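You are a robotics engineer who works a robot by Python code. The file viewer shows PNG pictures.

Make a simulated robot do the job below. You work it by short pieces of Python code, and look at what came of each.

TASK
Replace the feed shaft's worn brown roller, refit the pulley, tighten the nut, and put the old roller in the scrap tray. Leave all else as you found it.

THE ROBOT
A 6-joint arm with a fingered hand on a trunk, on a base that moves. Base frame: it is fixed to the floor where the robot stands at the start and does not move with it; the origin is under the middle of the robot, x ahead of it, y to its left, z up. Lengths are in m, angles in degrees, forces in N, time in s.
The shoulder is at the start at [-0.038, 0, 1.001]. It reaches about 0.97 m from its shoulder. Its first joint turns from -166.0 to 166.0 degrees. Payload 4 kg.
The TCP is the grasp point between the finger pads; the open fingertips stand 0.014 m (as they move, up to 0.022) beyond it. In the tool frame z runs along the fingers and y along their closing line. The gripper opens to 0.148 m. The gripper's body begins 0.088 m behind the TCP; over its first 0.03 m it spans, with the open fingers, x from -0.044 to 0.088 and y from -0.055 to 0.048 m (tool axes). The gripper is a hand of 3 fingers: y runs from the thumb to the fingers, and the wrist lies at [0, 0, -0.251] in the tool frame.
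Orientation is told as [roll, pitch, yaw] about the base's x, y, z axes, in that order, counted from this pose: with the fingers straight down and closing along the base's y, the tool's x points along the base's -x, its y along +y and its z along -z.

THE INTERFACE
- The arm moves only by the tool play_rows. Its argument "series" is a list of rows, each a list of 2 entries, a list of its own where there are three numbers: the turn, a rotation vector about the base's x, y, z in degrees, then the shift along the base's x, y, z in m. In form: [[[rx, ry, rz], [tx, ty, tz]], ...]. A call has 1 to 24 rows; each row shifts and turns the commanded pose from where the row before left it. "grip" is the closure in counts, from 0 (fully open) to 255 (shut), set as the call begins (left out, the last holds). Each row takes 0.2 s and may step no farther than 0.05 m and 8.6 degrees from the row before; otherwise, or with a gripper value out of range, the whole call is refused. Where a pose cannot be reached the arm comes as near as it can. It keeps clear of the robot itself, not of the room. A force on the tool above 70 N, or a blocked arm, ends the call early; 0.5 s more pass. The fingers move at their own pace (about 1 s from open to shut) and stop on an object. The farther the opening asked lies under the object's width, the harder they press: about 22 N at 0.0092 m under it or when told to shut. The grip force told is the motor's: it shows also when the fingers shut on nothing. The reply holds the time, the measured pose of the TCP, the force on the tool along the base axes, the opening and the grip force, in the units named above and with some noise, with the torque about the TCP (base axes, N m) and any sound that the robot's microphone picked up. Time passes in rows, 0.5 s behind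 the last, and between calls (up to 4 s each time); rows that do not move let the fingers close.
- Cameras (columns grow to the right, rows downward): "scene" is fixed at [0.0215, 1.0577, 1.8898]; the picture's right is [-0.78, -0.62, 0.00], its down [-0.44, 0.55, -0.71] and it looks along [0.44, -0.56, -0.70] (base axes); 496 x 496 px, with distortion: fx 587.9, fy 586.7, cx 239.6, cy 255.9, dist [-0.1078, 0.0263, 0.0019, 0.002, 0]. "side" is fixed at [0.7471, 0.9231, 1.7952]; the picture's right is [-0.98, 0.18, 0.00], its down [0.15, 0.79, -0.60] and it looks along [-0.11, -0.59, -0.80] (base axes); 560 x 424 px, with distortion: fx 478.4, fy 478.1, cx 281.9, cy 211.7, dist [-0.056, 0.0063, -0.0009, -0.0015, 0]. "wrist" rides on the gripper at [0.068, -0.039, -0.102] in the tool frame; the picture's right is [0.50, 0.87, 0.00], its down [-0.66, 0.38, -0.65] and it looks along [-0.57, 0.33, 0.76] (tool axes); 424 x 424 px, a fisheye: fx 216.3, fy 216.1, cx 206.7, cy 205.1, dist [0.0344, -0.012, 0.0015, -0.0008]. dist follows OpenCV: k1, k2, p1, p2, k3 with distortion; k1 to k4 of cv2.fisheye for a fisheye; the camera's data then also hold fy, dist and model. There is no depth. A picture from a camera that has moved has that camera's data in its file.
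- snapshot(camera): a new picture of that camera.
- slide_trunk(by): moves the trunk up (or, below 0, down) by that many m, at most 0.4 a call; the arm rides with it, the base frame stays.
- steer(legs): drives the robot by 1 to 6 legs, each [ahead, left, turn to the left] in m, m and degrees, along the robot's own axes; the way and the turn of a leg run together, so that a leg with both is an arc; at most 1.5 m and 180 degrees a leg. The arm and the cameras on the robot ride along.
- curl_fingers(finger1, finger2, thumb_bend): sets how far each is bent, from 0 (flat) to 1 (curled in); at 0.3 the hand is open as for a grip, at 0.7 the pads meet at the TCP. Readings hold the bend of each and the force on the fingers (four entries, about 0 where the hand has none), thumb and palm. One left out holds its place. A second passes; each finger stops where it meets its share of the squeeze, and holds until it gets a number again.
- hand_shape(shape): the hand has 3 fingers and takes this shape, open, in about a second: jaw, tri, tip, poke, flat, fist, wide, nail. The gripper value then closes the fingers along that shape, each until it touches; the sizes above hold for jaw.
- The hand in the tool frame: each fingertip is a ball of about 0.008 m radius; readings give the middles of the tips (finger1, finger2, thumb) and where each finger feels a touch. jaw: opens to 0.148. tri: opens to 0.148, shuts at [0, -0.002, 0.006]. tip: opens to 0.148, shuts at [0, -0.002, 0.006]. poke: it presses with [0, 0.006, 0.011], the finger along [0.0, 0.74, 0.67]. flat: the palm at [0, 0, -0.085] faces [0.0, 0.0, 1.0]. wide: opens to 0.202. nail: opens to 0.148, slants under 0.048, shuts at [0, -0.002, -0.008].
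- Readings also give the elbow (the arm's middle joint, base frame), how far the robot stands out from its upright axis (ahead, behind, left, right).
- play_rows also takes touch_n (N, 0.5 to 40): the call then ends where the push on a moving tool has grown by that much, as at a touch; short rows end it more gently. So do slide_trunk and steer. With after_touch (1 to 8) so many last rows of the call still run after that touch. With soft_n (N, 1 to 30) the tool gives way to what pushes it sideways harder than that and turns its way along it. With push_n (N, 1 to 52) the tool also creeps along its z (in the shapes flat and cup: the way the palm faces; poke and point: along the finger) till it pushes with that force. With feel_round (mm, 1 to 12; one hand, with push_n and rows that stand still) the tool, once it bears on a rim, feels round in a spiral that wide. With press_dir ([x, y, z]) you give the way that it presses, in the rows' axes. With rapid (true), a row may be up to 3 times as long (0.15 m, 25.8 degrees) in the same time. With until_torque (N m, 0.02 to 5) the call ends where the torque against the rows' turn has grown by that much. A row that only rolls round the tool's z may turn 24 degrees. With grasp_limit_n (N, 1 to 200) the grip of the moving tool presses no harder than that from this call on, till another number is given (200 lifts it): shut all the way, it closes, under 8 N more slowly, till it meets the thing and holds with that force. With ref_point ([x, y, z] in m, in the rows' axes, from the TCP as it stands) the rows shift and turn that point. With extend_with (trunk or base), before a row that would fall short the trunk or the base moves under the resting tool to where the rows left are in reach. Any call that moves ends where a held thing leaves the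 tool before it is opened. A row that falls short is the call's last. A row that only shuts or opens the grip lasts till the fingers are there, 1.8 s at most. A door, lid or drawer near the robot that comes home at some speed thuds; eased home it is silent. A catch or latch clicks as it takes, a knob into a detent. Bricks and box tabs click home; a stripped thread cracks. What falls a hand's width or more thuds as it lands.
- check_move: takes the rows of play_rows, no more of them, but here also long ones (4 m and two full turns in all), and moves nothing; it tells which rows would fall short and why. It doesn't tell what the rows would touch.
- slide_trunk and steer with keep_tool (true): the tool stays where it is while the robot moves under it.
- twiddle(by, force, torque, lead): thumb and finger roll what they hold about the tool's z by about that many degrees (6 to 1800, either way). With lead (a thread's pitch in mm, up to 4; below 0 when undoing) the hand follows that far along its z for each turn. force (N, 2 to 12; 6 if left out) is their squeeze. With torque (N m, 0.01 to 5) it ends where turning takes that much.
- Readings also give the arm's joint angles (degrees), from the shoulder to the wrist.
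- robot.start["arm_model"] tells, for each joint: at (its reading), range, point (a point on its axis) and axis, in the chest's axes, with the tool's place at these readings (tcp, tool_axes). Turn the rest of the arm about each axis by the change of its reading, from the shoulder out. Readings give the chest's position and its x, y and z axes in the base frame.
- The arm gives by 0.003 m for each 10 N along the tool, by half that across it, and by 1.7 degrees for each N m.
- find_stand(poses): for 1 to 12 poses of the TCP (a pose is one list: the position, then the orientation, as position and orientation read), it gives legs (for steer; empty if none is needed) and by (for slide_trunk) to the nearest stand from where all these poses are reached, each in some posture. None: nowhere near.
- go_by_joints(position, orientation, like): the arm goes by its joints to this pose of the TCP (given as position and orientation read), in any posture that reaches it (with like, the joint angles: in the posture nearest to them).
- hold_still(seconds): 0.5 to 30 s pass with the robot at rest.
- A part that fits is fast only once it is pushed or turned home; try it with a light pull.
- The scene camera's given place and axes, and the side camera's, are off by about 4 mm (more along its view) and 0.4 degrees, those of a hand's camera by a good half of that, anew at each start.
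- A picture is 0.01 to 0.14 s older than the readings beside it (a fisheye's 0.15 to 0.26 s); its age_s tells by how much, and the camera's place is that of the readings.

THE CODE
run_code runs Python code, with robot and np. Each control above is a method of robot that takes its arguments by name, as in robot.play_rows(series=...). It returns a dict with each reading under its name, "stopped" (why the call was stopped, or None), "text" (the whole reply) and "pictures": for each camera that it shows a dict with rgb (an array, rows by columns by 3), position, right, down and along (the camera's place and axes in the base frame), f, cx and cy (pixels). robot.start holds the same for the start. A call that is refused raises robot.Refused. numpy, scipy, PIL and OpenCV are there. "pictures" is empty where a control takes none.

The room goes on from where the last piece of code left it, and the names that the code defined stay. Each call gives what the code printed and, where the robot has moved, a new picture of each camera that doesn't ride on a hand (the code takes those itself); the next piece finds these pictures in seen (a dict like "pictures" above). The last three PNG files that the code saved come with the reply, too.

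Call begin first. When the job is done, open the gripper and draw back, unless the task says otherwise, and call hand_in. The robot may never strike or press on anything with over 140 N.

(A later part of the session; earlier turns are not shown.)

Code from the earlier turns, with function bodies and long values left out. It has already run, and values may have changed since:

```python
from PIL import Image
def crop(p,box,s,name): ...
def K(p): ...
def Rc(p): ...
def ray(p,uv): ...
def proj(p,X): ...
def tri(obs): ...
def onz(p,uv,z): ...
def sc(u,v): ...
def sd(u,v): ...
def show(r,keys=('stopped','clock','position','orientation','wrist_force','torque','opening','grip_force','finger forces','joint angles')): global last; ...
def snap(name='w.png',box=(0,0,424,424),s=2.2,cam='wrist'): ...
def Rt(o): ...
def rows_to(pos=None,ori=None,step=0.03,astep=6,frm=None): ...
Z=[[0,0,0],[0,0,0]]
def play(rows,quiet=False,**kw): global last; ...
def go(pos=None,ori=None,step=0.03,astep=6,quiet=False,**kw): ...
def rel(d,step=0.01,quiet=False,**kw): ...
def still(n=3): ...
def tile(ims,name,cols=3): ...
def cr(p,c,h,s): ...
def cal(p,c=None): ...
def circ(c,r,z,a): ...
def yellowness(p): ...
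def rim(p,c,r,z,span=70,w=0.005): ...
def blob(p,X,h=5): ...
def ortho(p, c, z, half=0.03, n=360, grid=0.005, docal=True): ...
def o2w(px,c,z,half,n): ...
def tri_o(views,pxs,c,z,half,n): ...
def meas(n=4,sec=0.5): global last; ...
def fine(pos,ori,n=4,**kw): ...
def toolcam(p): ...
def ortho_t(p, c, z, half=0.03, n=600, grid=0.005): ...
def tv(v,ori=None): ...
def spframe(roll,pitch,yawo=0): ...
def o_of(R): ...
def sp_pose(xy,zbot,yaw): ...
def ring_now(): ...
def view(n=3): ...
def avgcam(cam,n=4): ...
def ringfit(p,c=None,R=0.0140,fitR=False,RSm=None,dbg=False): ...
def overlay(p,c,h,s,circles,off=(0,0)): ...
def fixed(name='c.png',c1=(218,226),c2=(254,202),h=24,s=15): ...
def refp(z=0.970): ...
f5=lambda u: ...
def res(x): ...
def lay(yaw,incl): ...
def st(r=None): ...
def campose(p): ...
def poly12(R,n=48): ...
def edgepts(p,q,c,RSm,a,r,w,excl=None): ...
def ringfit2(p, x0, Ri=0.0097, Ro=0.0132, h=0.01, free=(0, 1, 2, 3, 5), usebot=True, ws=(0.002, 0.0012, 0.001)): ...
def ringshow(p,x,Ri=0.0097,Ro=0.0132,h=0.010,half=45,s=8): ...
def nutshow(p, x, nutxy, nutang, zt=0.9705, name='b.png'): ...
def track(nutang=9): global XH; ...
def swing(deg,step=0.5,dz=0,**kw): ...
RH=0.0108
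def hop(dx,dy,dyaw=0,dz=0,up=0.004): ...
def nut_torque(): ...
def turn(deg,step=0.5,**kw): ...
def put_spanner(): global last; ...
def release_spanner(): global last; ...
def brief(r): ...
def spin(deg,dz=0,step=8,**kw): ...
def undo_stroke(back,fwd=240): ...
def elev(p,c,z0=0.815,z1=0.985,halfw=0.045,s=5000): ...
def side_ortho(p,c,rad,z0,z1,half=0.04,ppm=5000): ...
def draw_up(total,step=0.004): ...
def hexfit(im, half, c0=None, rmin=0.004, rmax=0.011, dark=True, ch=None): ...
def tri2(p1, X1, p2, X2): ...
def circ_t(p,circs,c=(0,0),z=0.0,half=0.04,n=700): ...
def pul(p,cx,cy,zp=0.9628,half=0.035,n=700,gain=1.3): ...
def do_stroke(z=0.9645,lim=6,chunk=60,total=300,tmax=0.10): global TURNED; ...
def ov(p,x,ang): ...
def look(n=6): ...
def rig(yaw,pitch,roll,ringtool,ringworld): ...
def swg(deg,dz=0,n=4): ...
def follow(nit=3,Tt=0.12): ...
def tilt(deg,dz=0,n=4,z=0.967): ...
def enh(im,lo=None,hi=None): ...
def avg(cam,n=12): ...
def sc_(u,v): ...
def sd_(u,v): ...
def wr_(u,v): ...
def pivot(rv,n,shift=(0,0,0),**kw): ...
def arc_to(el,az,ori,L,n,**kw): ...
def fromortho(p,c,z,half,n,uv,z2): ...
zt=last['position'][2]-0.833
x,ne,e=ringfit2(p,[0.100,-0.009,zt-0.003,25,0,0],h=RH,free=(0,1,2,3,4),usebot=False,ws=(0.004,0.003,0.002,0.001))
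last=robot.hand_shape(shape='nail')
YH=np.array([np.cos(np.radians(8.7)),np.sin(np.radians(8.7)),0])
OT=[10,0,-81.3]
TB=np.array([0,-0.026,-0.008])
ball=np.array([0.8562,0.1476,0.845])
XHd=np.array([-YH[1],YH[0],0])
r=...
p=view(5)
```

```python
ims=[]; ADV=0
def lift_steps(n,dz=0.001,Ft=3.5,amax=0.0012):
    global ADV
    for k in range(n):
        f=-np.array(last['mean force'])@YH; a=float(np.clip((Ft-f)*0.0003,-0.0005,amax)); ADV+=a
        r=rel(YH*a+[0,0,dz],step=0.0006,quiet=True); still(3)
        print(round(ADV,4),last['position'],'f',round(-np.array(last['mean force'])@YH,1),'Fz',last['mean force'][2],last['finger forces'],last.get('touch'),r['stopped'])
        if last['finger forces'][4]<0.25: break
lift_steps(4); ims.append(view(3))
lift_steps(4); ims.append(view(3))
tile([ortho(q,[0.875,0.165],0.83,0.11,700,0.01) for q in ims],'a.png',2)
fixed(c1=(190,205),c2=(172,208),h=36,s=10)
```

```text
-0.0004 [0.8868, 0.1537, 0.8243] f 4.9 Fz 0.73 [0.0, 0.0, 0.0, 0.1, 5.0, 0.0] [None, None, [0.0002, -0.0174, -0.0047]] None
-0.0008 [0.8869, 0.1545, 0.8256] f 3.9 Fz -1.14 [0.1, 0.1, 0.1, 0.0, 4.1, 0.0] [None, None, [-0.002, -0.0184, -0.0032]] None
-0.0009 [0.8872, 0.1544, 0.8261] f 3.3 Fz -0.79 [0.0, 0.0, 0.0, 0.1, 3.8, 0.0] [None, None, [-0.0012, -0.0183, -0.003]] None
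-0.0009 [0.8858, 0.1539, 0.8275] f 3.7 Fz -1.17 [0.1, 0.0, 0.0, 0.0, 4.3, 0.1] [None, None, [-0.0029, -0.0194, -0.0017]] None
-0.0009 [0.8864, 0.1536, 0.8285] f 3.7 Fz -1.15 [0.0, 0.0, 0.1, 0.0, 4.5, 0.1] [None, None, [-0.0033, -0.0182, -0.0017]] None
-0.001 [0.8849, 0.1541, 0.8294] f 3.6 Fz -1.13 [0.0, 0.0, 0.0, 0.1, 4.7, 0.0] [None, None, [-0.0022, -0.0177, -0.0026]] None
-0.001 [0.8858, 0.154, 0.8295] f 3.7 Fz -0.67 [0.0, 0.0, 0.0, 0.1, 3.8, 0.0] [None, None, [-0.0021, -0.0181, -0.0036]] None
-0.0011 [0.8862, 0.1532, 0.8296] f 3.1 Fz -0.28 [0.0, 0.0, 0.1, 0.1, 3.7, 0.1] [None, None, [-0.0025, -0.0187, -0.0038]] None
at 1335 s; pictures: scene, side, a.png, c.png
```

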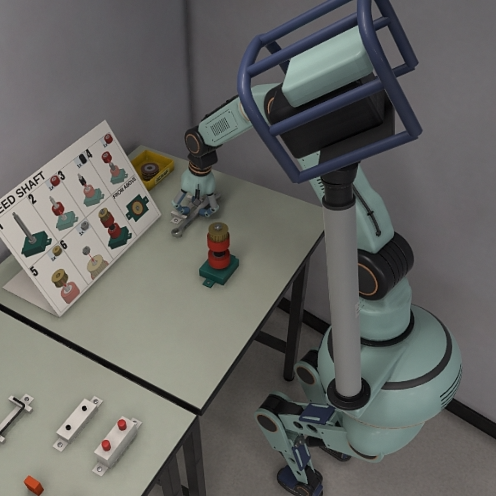

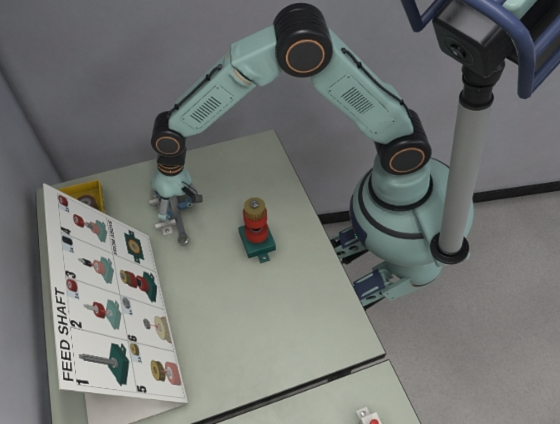

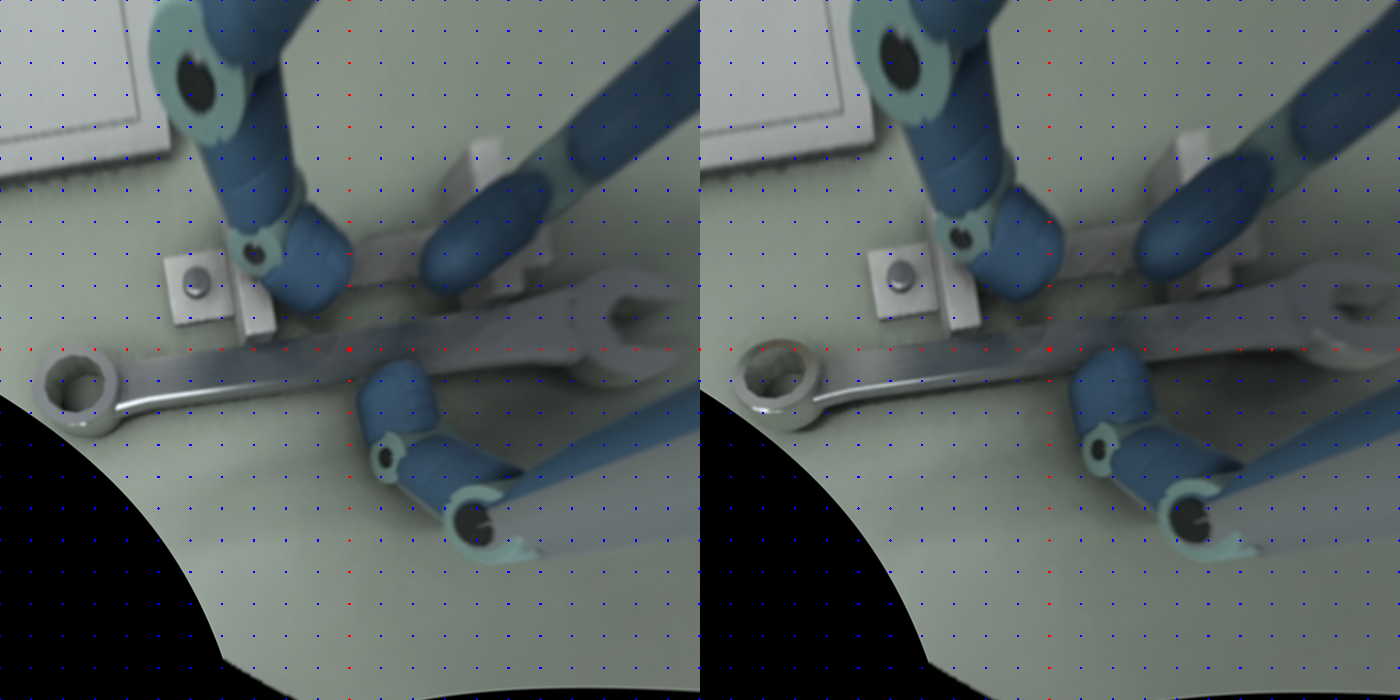

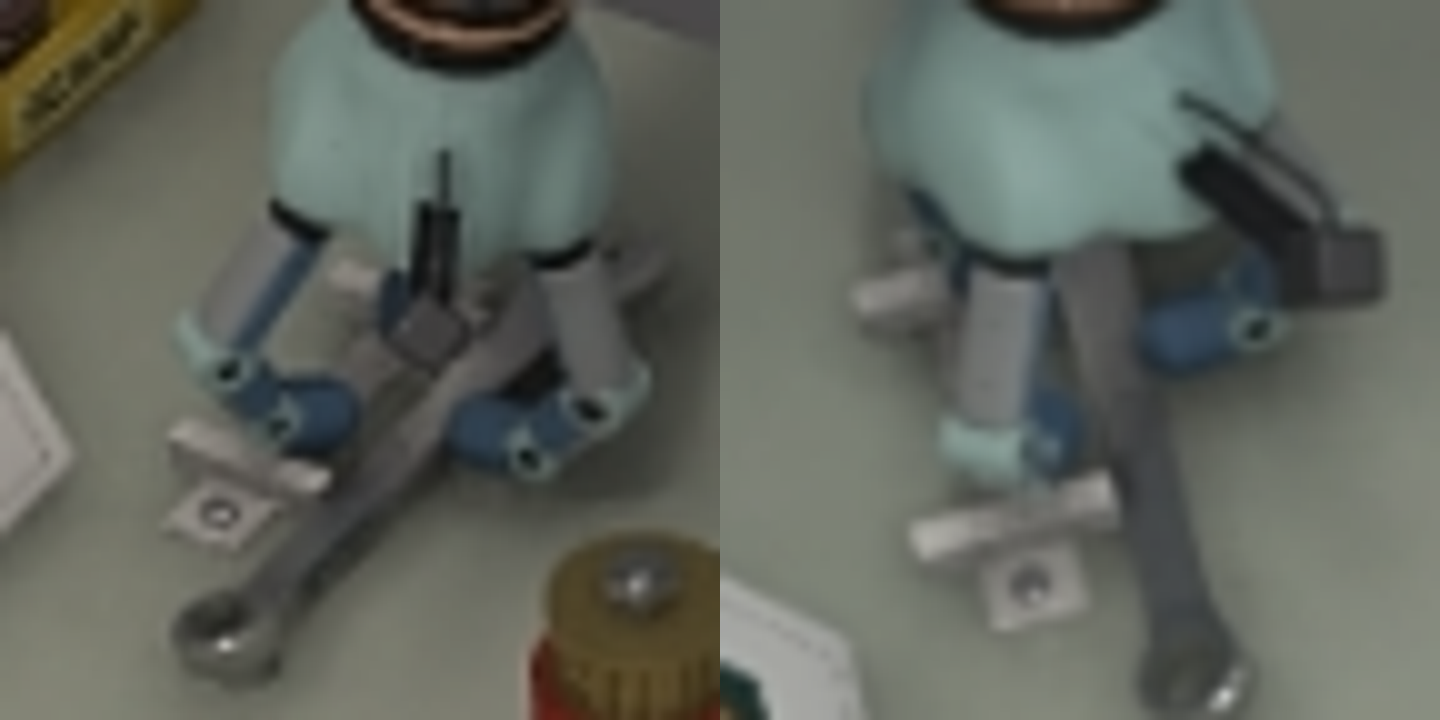

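```python
ims=[]
lift_steps(5,Ft=2.5); ims.append(view(3))
if last['finger forces'][4]>0.25: lift_steps(4,Ft=2.0)
ims.append(view(3))
tile([ortho(q,[0.875,0.165],0.83,0.11,700,0.01) for q in ims],'a.png',2)
fixed(c1=(190,205),c2=(172,208),h=36,s=10)
```

```text
-0.0013 [0.8856, 0.1538, 0.8331] f 2.6 Fz -0.43 [0.1, 0.0, 0.0, 0.0, 2.9, 0.0] [None, None, [-0.0025, -0.0175, -0.0023]] None
-0.0013 [0.8859, 0.1542, 0.8324] f 1.2 Fz -0.92 [0.0, 0.0, 0.0, 0.1, 1.4, 0.1] [None, None, [-0.0031, -0.0179, -0.0019]] None
-0.0009 [0.8868, 0.1535, 0.8341] f 2.4 Fz -0.26 [0.1, 0.1, 0.0, 0.1, 2.6, 0.0] [None, None, [-0.0019, -0.0195, -0.0024]] None
-0.0008 [0.8867, 0.1559, 0.835] f 2.2 Fz -0.34 [0.0, 0.0, 0.0, 0.0, 2.6, 0.1] [None, None, [-0.0025, -0.0185, -0.0008]] None
-0.0007 [0.8879, 0.1549, 0.8356] f 1.4 Fz -0.72 [0.0, 0.0, 0.1, 0.0, 1.7, 0.0] [None, None, [-0.0017, -0.0176, -0.0022]] None
-0.0006 [0.8874, 0.1545, 0.8376] f 1.0 Fz -0.59 [0.0, 0.0, 0.0, 0.0, 1.1, 0.1] [None, None, [-0.0028, -0.0173, -0.0008]] None
-0.0002 [0.8879, 0.1533, 0.8382] f 0.7 Fz -0.34 [0.0, 0.1, 0.1, 0.1, 1.9, 0.0] [None, None, [-0.0019, -0.0179, -0.0012]] None
0.0001 [0.8879, 0.1546, 0.8394] f 0.5 Fz -0.23 [0.0, 0.1, 0.0, 0.0, 0.5, 0.0] [None, None, [-0.0031, -0.0174, -0.0011]] None
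0.0006 [0.8883, 0.1546, 0.8396] f -0.1 Fz 0.3 [0.0, 0.0, 0.0, 0.0, 0.1, 0.1] None None
at 1347 s; pictures: scene, side, a.png, c.png
```

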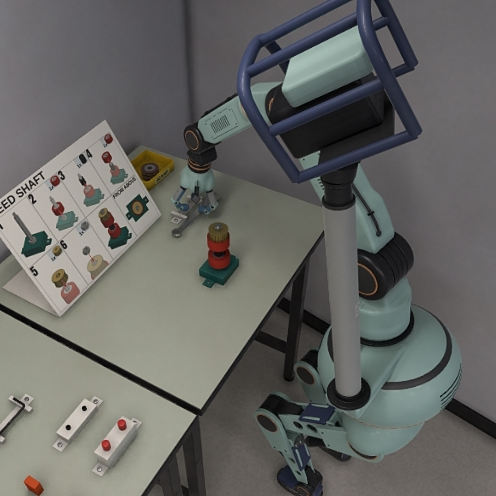

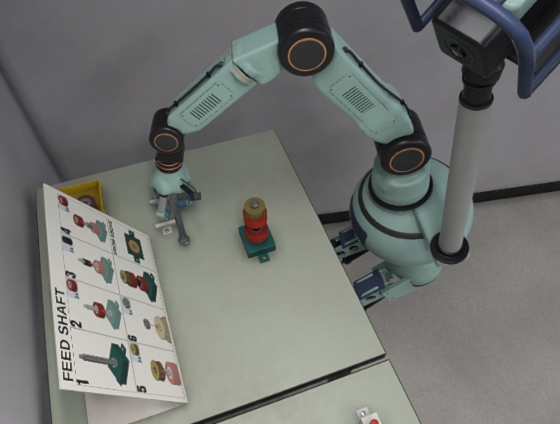

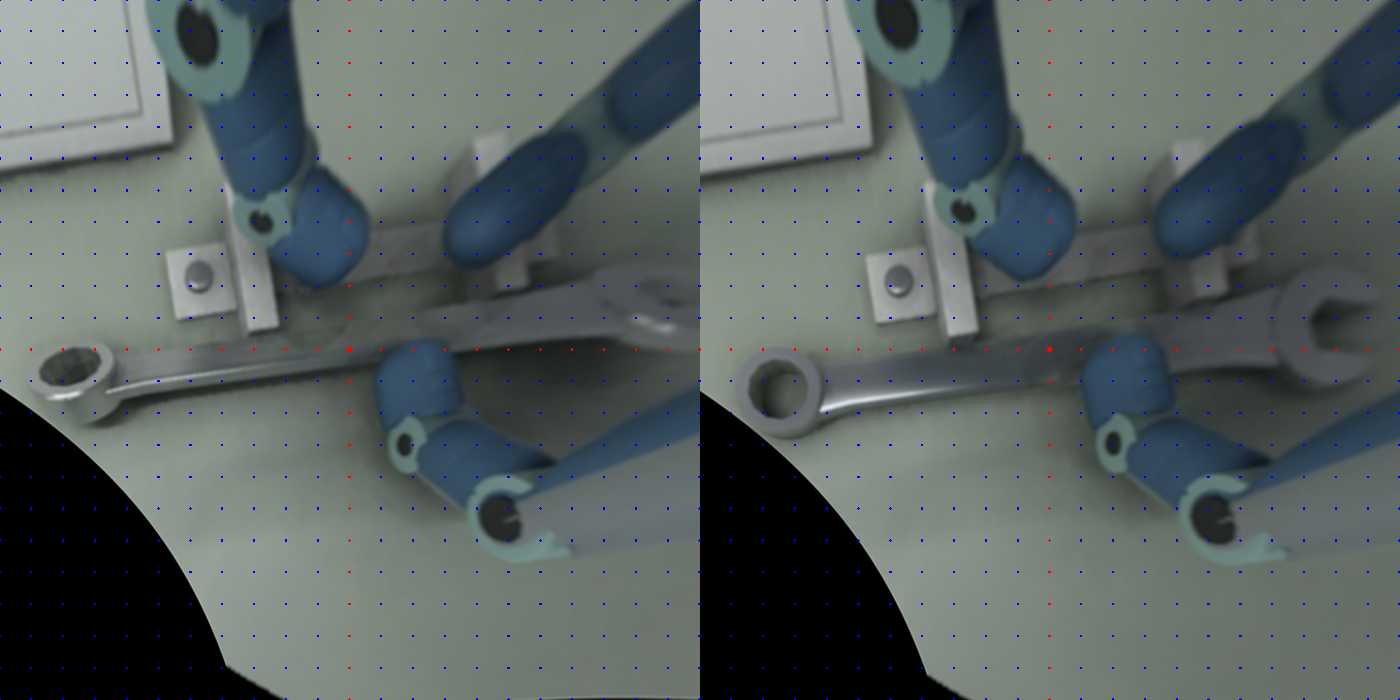

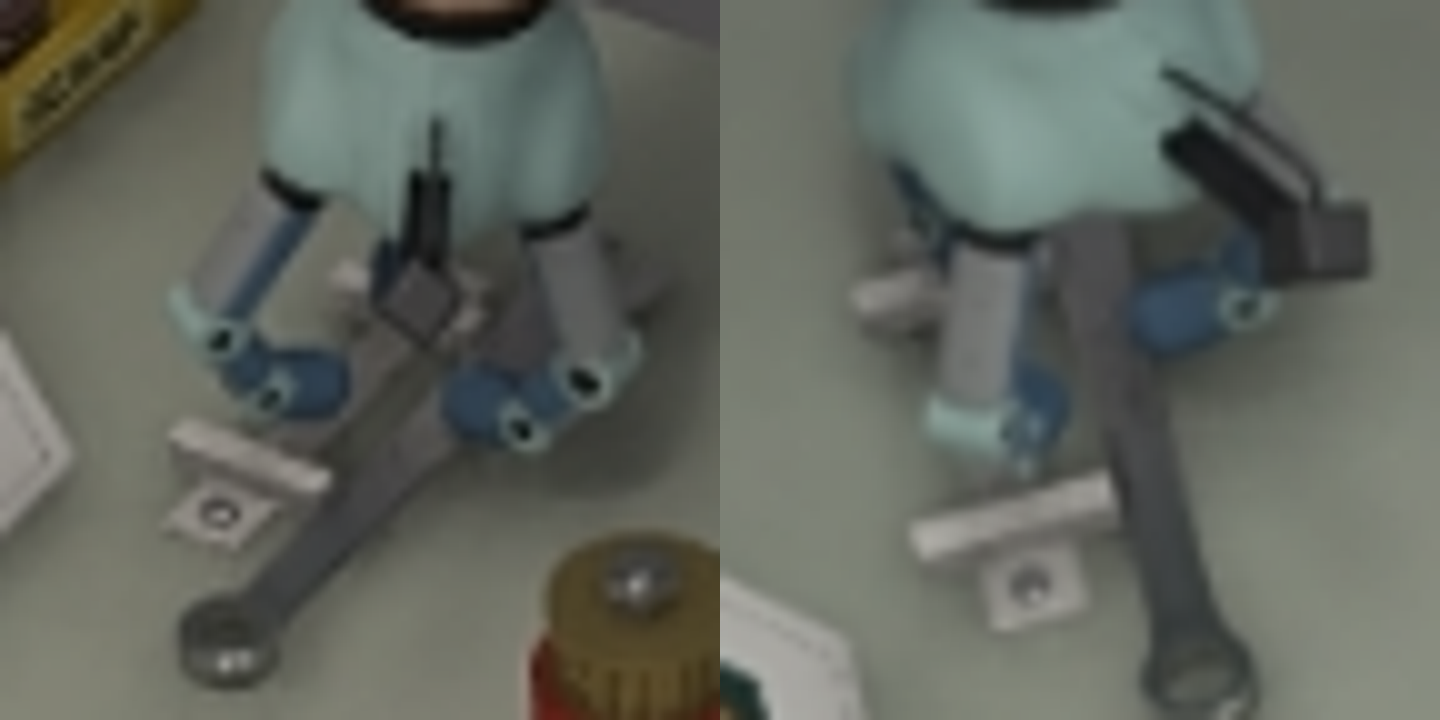

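```python
def engage():
    r=rel(-YH*0.009,step=0.003,quiet=True)
    r=go([0.8810,0.1530,0.829],OT,step=0.003,quiet=True,touch_n=2.5)
    r=rel([0,0,-0.007],step=0.001,quiet=True,touch_n=2); still(3); st()
    for k in range(14):
        F=np.array(last['mean force']); dz=float(np.clip((F[2]-1.0)*0.0003,-0.0005,0.0005))
        r=rel(YH*0.001+[0,0,dz],step=0.0006,quiet=True); still(3)
        if np.array(last['mean force'])@YH<-3.2: break
    st()
engage()
ADV=0
def arc_steps(plan,Ft=3.2):
    global ADV
    for dz,ff_ in plan:
        f=-np.array(last['mean force'])@YH; a=ff_+float(np.clip((Ft-f)*0.0003,-0.0004,0.0006)); ADV+=a
        r=rel(YH*a+[0,0,dz],step=0.0006,quiet=True); still(3)
        print(round(ADV,4),last['position'],'f',round(-np.array(last['mean force'])@YH,1),'Fz',last['mean force'][2],last['finger forces'],last.get('touch'),r['stopped'])
        if last['finger forces'][4]<0.2: return False
    return True
ok=arc_steps([(0.001,0)]*6+[(0.001,0.0002)]*4+[(0.001,0.0004)]*3)
ims=[view(3)]
if ok: ok=arc_steps([(0.0008,0.0006),(0.0007,0.0007),(0.0005,0.0008)],Ft=2.2)
ims.append(view(3))
tile([ortho(q,[0.875,0.165],0.83,0.11,700,0.01) for q in ims],'a.png',2)
fixed(c1=(190,205),c2=(172,208),h=36,s=10)
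```

```text
{'stopped': "stopped in row 7: the force on the tool changed by as much as was asked; the commanded pose now lies on the row's line, as far along as the tool got", 'clock': 1351.7, 'position': [0.8811, 0.1527, 0.8239], 'orientation': [10.1, 0.4, -81.4], 'wrist_force': [0.6, 0.3, 0.2], 'torque': [0.02, 0.0, -0.03], 'opening': 0.0316, 'grip_force': 0.2, 'finger forces': [0.0, 0.1, 0.0, 0.0, 0.5, 0.1], 'joint angles': [5.1, 23.1, 0.0, 100.8, 6.2, 35.3, -18.4]}
pos [0.8811, 0.1527, 0.8241] ori [10.1, 0.4, -81.4] F [0.33, -0.08, 0.41] T [0.03, 0.01, -0.04] op 0.0315 ff [0.0, 0.0, 0.1, 0.0, 1.2, 0.1] touch [None, None, [-0.0001, -0.0254, -0.002]] stop None
pos [0.8862, 0.1546, 0.8236] ori [10.0, 0.4, -81.4] F [-4.05, 0.07, 1.94] T [-0.02, 0.01, -0.03] op 0.0321 ff [0.0, 0.1, 0.2, 0.0, 4.9, 0.0] touch [None, None, [-0.0001, -0.0194, -0.0044]] stop None
-0.0002 [0.8864, 0.1541, 0.8254] f 3.9 Fz 0.28 [0.1, 0.0, 0.0, 0.1, 4.0, 0.0] [None, None, [-0.0004, -0.018, -0.0044]] None
-0.0004 [0.8859, 0.1543, 0.8245] f 4.3 Fz 0.41 [0.1, 0.0, 0.1, 0.0, 4.8, 0.1] [None, None, [-0.0007, -0.0181, -0.004]] None
-0.0008 [0.8857, 0.1545, 0.8249] f 3.6 Fz -0.98 [0.0, 0.0, 0.0, 0.0, 3.8, 0.0] [None, None, [-0.0011, -0.0182, -0.0032]] None
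-0.0009 [0.8859, 0.1553, 0.8267] f 2.9 Fz -1.26 [0.0, 0.0, 0.0, 0.1, 3.2, 0.1] [None, None, [-0.0016, -0.0183, -0.0028]] None
-0.0008 [0.8861, 0.1552, 0.8272] f 2.8 Fz -1.02 [0.1, 0.0, 0.0, 0.0, 4.2, 0.0] [None, None, [-0.0014, -0.0176, -0.0017]] None
-0.0007 [0.8873, 0.1553, 0.8279] f 3.7 Fz -1.37 [0.0, 0.0, 0.1, 0.1, 4.5, 0.0] [None, None, [-0.003, -0.0174, -0.0013]] None
-0.0006 [0.8871, 0.1546, 0.8302] f 3.3 Fz -1.29 [0.0, 0.0, 0.0, 0.0, 4.4, 0.0] [None, None, [-0.0024, -0.0179, -0.0023]] None
-0.0004 [0.8871, 0.1545, 0.8307] f 3.7 Fz -0.87 [0.0, 0.0, 0.0, 0.0, 4.3, 0.0] [None, None, [-0.0022, -0.0184, -0.0032]] None
-0.0004 [0.8855, 0.1542, 0.8321] f 3.5 Fz -0.78 [0.0, 0.0, 0.0, 0.1, 3.8, 0.0] [None, None, [-0.0022, -0.0178, -0.0023]] None
-0.0003 [0.8867, 0.1544, 0.8326] f 3.4 Fz -0.42 [0.0, 0.0, 0.0, 0.0, 4.0, 0.0] [None, None, [-0.0025, -0.0185, -0.0021]] None
0.0001 [0.8874, 0.1538, 0.8346] f 2.9 Fz -0.35 [0.1, 0.0, 0.0, 0.0, 2.9, 0.0] [None, None, [-0.0009, -0.0184, -0.001]] None
0.0006 [0.8873, 0.1548, 0.8348] f 3.5 Fz 0.58 [0.1, 0.0, 0.0, 0.0, 4.2, 0.0] [None, None, [-0.0006, -0.0176, -0.0014]] None
0.0009 [0.8886, 0.1547, 0.8355] f 3.4 Fz -0.58 [0.0, 0.0, 0.0, 0.0, 4.0, 0.0] [None, None, [-0.0012, -0.0179, -0.0018]] None
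0.0011 [0.8887, 0.1542, 0.8368] f 3.1 Fz 0.26 [0.0, 0.0, 0.0, 0.0, 3.6, 0.0] [None, None, [-0.0005, -0.0185, -0.0005]] None
0.0016 [0.8883, 0.1542, 0.8384] f 3.2 Fz 0.29 [0.0, 0.0, 0.0, 0.0, 3.4, 0.1] [None, None, [-0.0007, -0.0175, -0.0015]] None
0.002 [0.8882, 0.1544, 0.8377] f 2.2 Fz -0.03 [0.0, 0.0, 0.0, 0.1, 2.9, 0.0] [None, None, [-0.0008, -0.0194, -0.0015]] None
at 1384 s; pictures: scene, side, a.png, c.png
```

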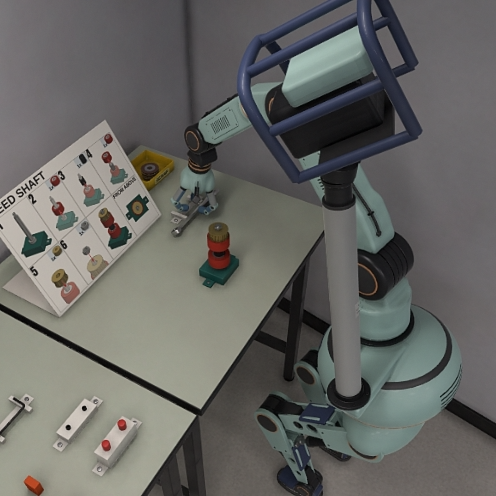

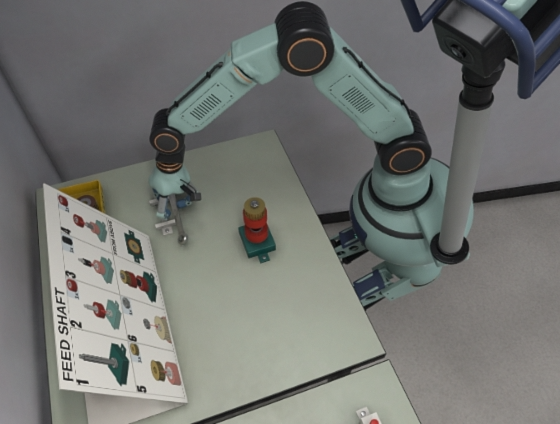

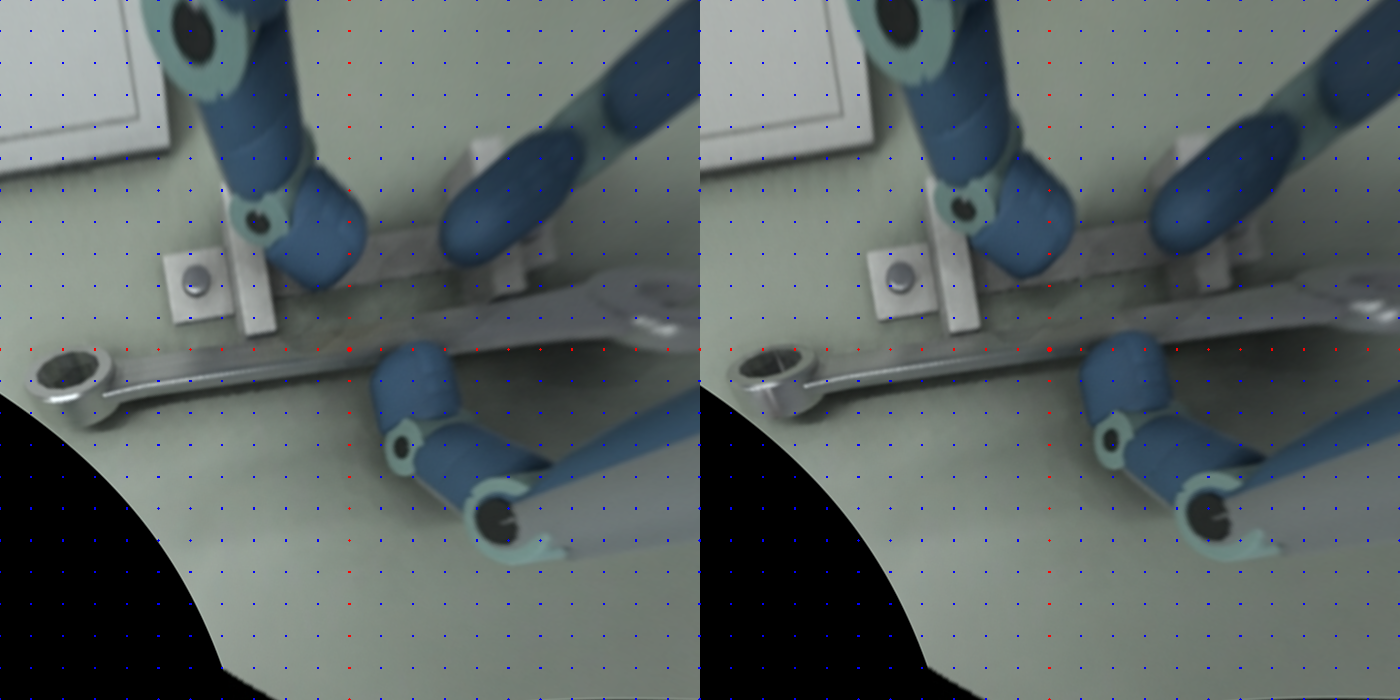

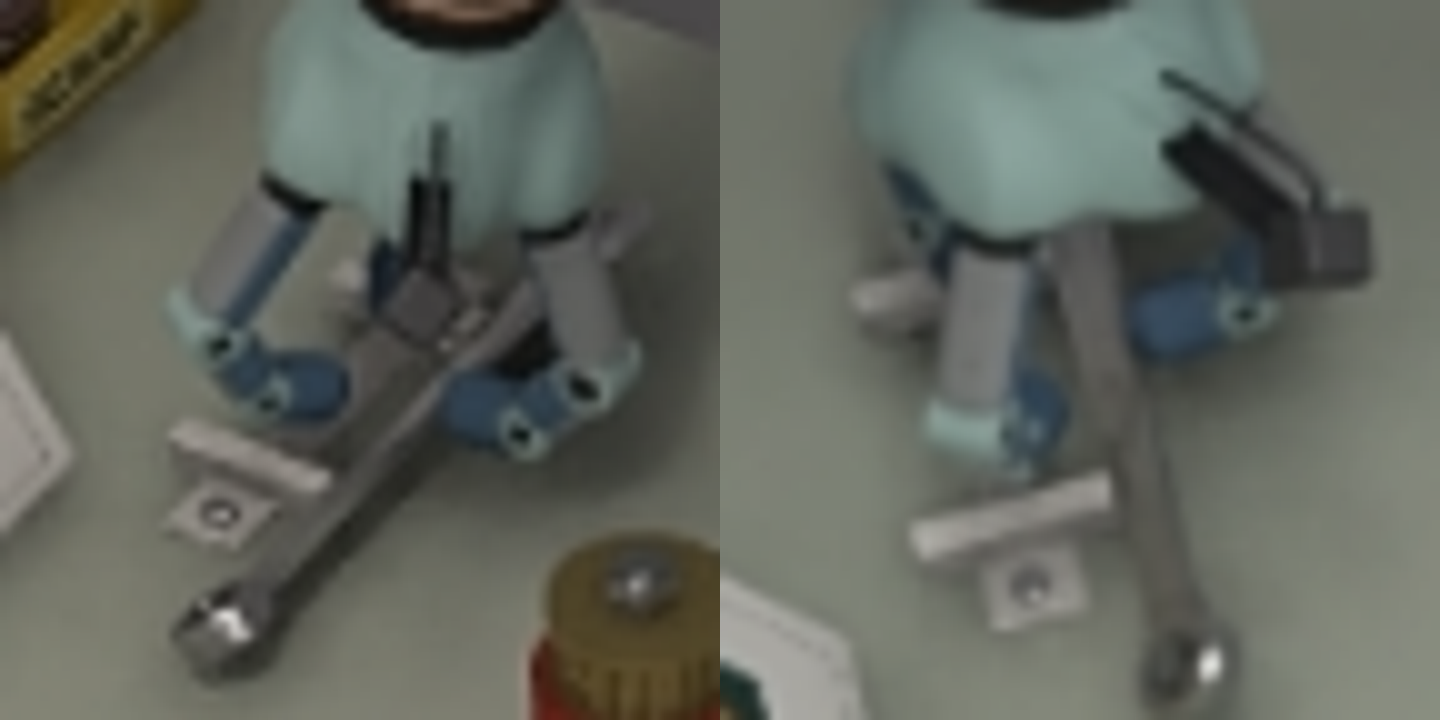

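```python
def arc2(plan,Ft):
    global ADV
    for dz,ff_ in plan:
        F=np.array(last['mean force']); f=-F@YH; a=ff_+float(np.clip((Ft-f)*0.0003,-0.0004,0.0004)); ADV+=a
        dz=dz+float(np.clip((F[2]+0.2)*0.0003,-0.0002,0.0004))
        r=rel(YH*a+[0,0,dz],step=0.0006,quiet=True); still(3)
        print(round(ADV,4),last['position'],'f',round(-np.array(last['mean force'])@YH,1),'Fz',last['mean force'][2],last['finger forces'],last.get('touch'),r['stopped'])
        if last['finger forces'][4]<0.15: return False
    return True
ok=arc2([(0.0006,0.0007),(0.0006,0.0008),(0.0005,0.0008),(0.0004,0.0009)],2.0)
ims=[view(3)]
if ok: ok=arc2([(0.0003,0.001),(0.0002,0.001),(0.0001,0.001),(0,0.001)],1.2)
ims.append(view(3))
tile([ortho(q,[0.875,0.165],0.83,0.11,700,0.01) for q in ims],'a.png',2)
fixed(c1=(190,205),c2=(172,208),h=36,s=10)
```

```text
0.0027 [0.8886, 0.1538, 0.8387] f 3.3 Fz 0.7 [0.0, 0.1, 0.0, 0.0, 3.8, 0.0] [None, None, [-0.0009, -0.0191, -0.001]] None
0.0031 [0.8902, 0.1541, 0.8395] f 1.4 Fz 1.11 [0.0, 0.1, 0.1, 0.1, 0.9, 0.0] [None, None, [-0.0002, -0.0174, -0.0053]] None
0.0041 [0.8926, 0.1554, 0.8402] f 0.8 Fz 0.04 [0.0, 0.0, 0.1, 0.1, 0.3, 0.1] [None, None, [-0.0005, -0.0161, -0.0054]] None
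0.0054 [0.8924, 0.1555, 0.8403] f 0.3 Fz -0.06 [0.0, 0.0, 0.1, 0.0, 0.5, 0.0] [None, None, [0.0001, -0.0168, -0.0051]] None
0.0066 [0.8935, 0.1567, 0.8409] f 0.4 Fz 0.29 [0.0, 0.0, 0.1, 0.0, 0.4, 0.0] [None, None, [0.0004, -0.0162, -0.0051]] None
0.0079 [0.8956, 0.1565, 0.8424] f 0.2 Fz 0.05 [0.0, 0.0, 0.1, 0.1, 0.1, 0.0] None None
at 1393 s; pictures: scene, side, a.png, c.png
```

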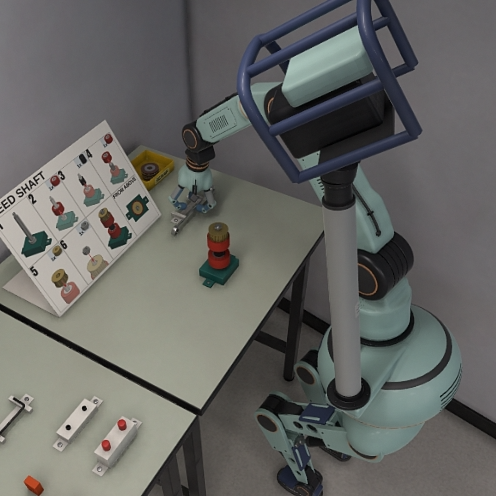

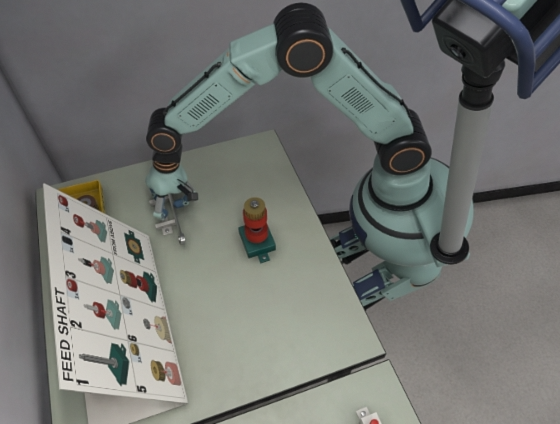

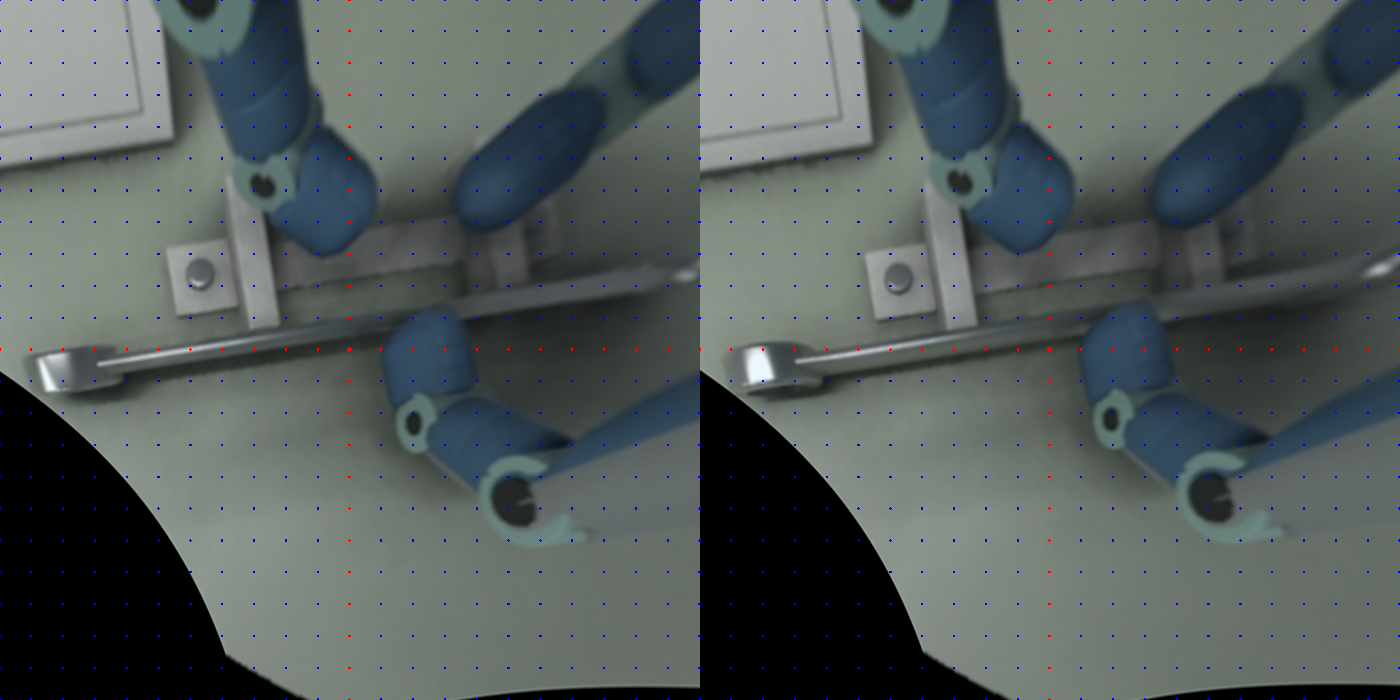

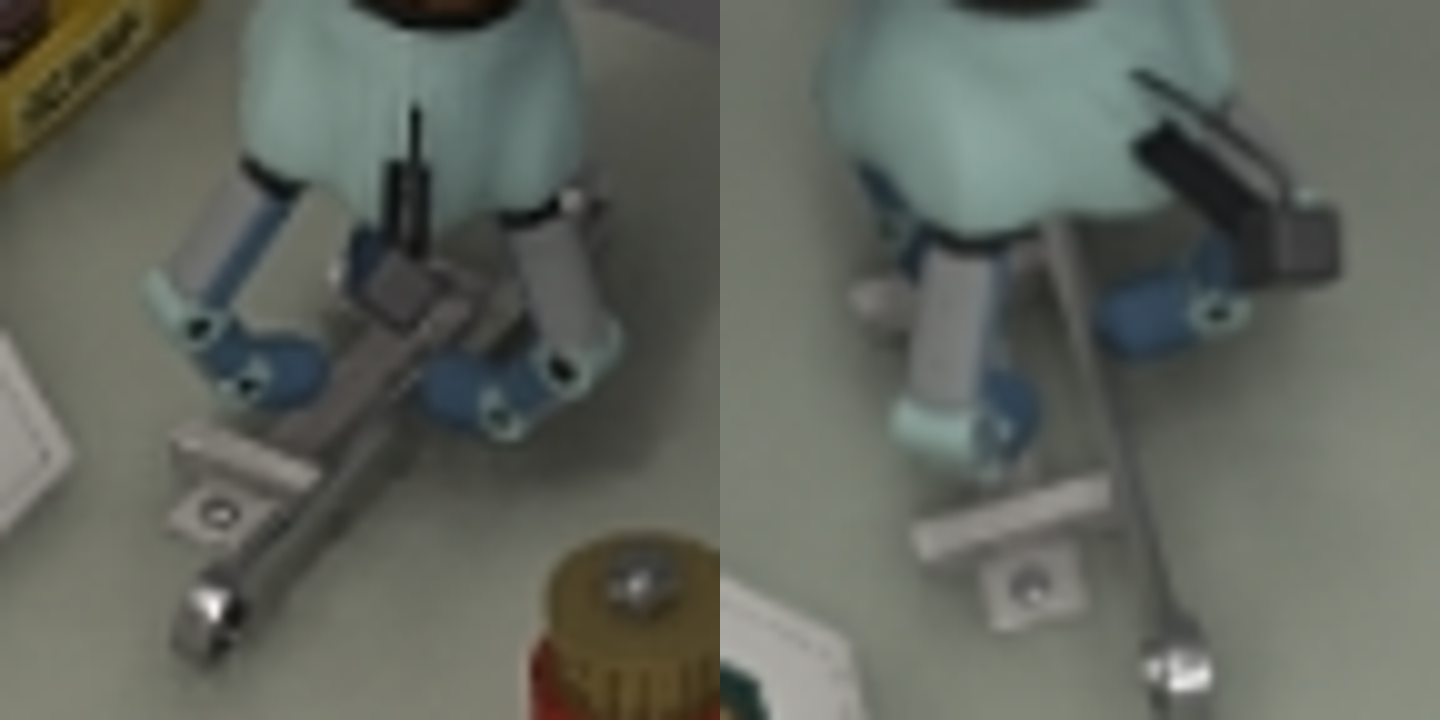

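```python
ims=[]
for k in range(3):
    r=rel(YH*0.004+[0,0,-0.0007],step=0.0007,quiet=True,touch_n=4); still(3); st(); ims.append(view(3))
tile([ortho(q,[0.885,0.165],0.83,0.11,600,0.01) for q in ims],'a.png',3)
fixed(c1=(190,205),c2=(172,208),h=36,s=10)
```

```text
pos [0.9006, 0.1579, 0.8406] ori [10.1, 0.4, -81.3] F [-2.22, -0.27, 1.45] T [0.0, 0.06, 0.01] op 0.0318 ff [0.1, 0.0, 0.1, 0.1, 2.7, 0.0] touch [None, None, [0.0034, -0.0186, -0.0023]] stop None
pos [0.9039, 0.1561, 0.8406] ori [10.1, 0.4, -81.3] F [-0.06, -0.04, -0.07] T [-0.02, -0.03, -0.01] op 0.0316 ff [0.1, 0.0, 0.1, 0.0, 0.0, 0.1] touch None stop None
pos [0.9076, 0.1599, 0.8393] ori [10.1, 0.4, -81.3] F [0.42, 0.1, 0.16] T [-0.01, -0.02, 0.03] op 0.0316 ff [0.0, 0.1, 0.1, 0.0, 0.0, 0.1] touch None stop None
at 1400 s; pictures: scene, side, a.png, c.png
```

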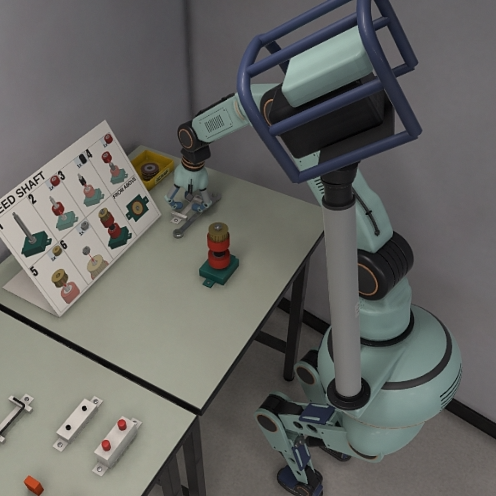

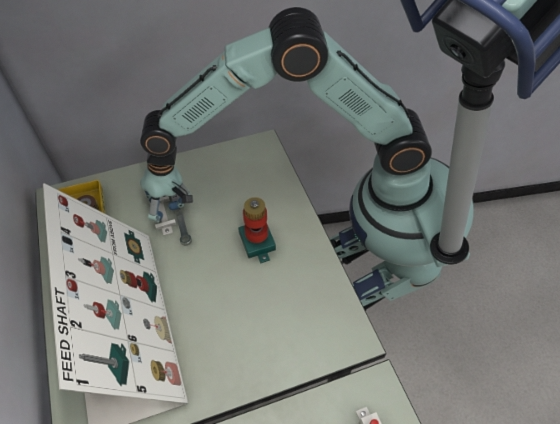

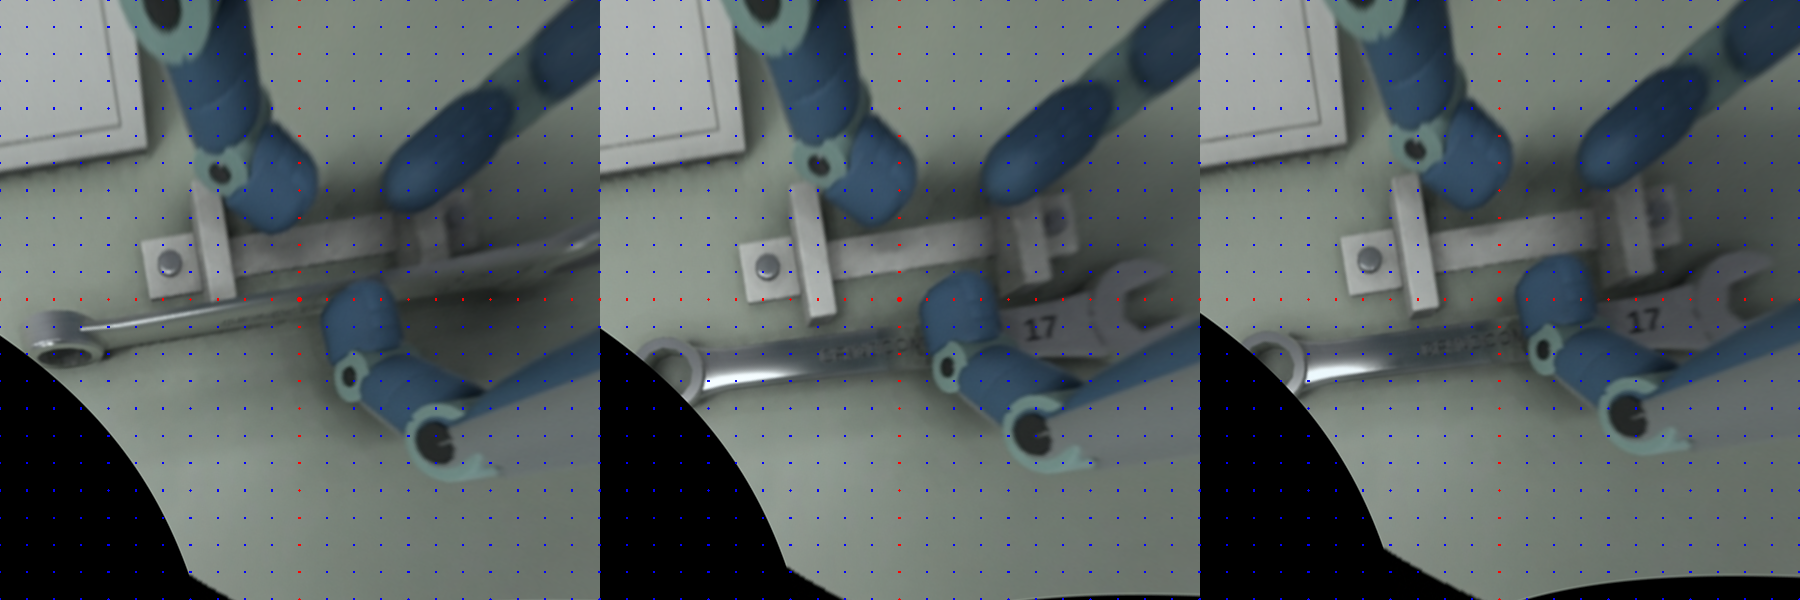

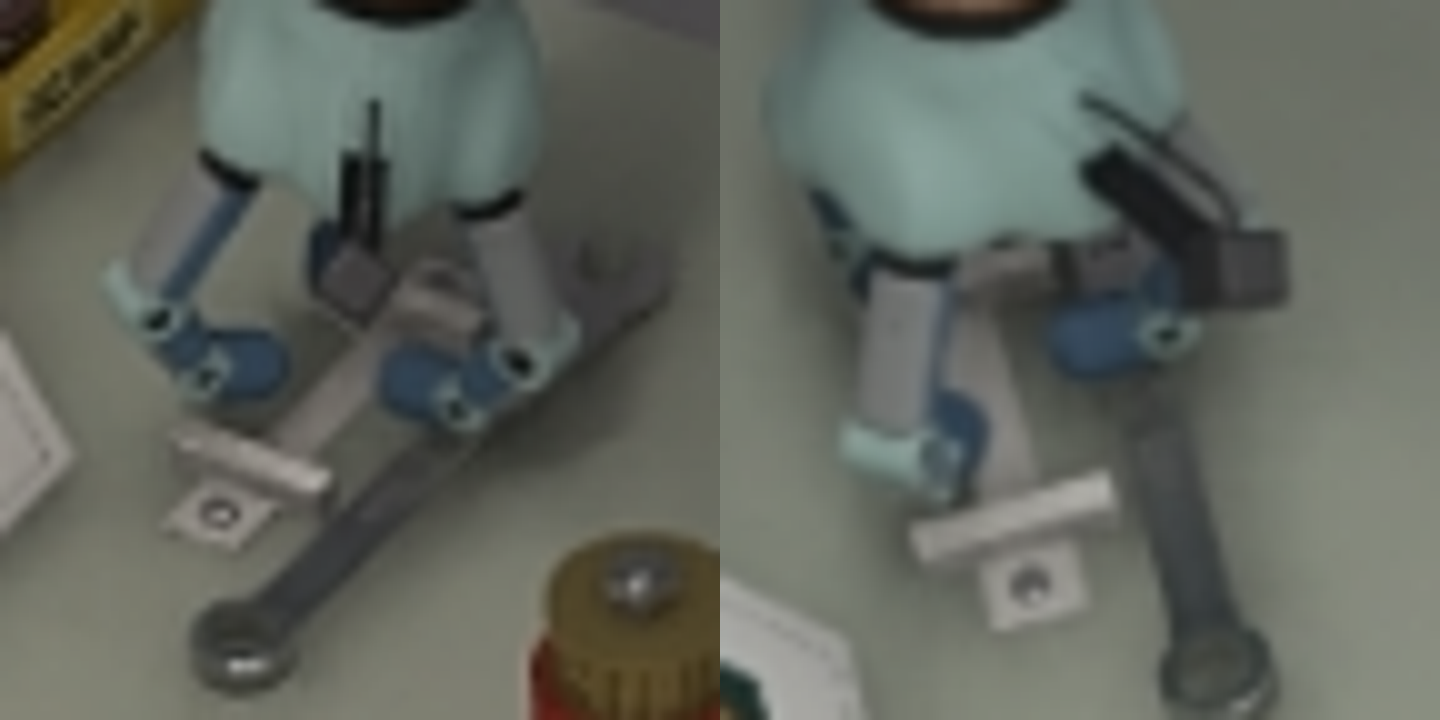

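```python
r=rel([0,0,0.025],step=0.006,quiet=True)
r=go([0.880,0.152,0.868],[0,0,-81.3],step=0.008,astep=3,quiet=True)
last=robot.hand_shape(shape='jaw')
last=robot.curl_fingers(finger1=0.64,finger2=0.64,thumb_bend=0.52); still(3); st(); print(last['fingertips'])
p=view(5)
ortho_t(p,(0.005,0),last['position'][2]-0.828,half=0.115,n=920,grid=0.01).save('a.png')
```

```text
pos [0.8799, 0.1526, 0.8664] ori [0.3, -0.2, -81.4] F [-0.14, -0.19, 0.24] T [-0.04, -0.02, 0.01] op 0.0387 ff [0.0, 0.0, 0.1, 0.1, 0.0, 0.0] touch None stop None
[[0.0175, 0.009, 0.0069], [-0.0167, 0.0097, 0.0057], [0.0011, -0.0407, 0.0058]]
at 1405 s; pictures: scene, side, a.png
```

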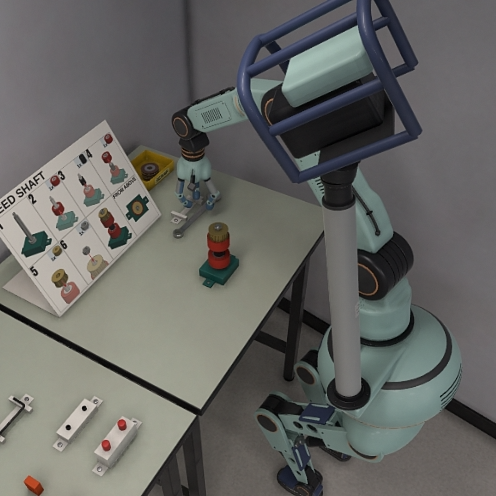

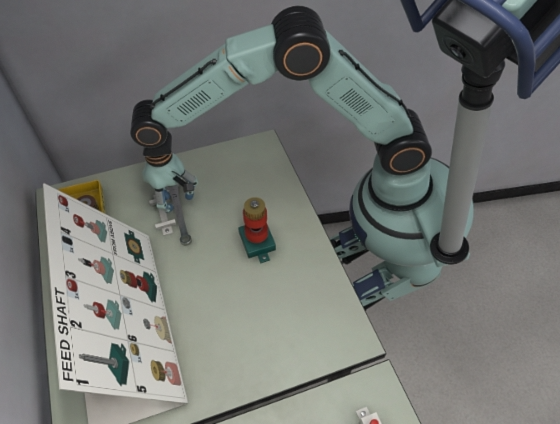

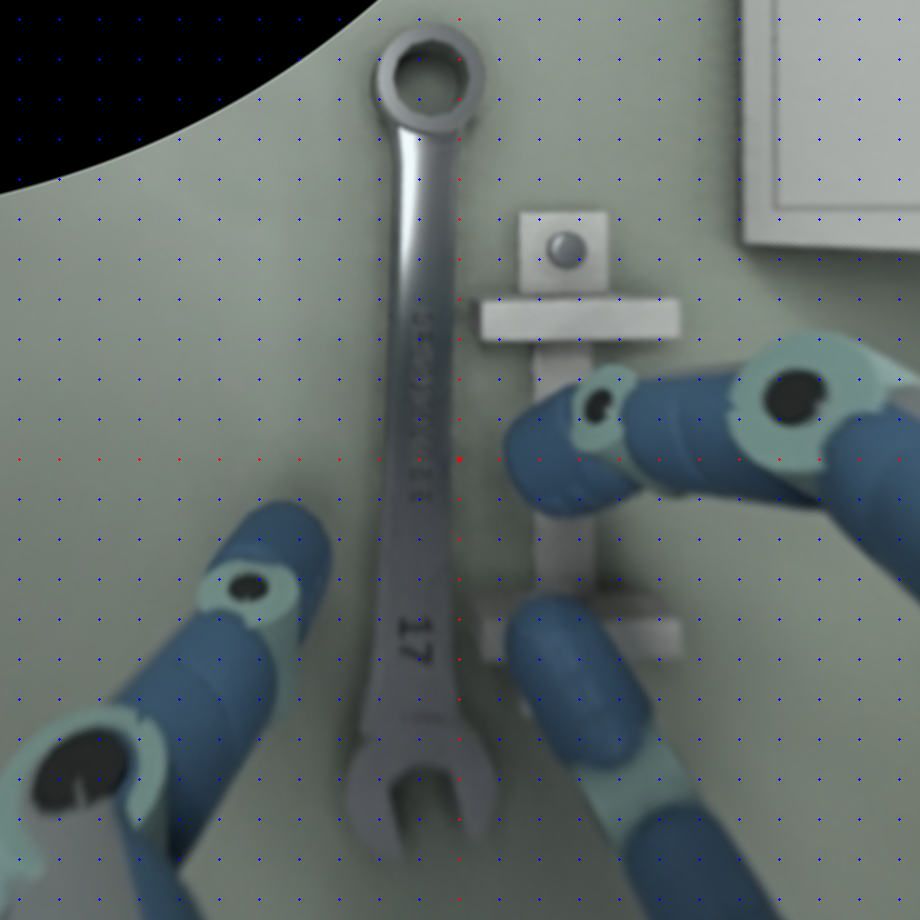

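```python
p=view()
Image.fromarray(p['rgb']).resize((848,848),Image.BICUBIC).save('a.png')
ortho_t(p,(0.02,0.0),0.8664-0.827,half=0.11,n=880,grid=0.01).save('b.png')
fixed(c1=(190,205),c2=(172,208),h=36,s=10)
```

```text
at 1405 s; pictures: a.png, b.png, c.png
```

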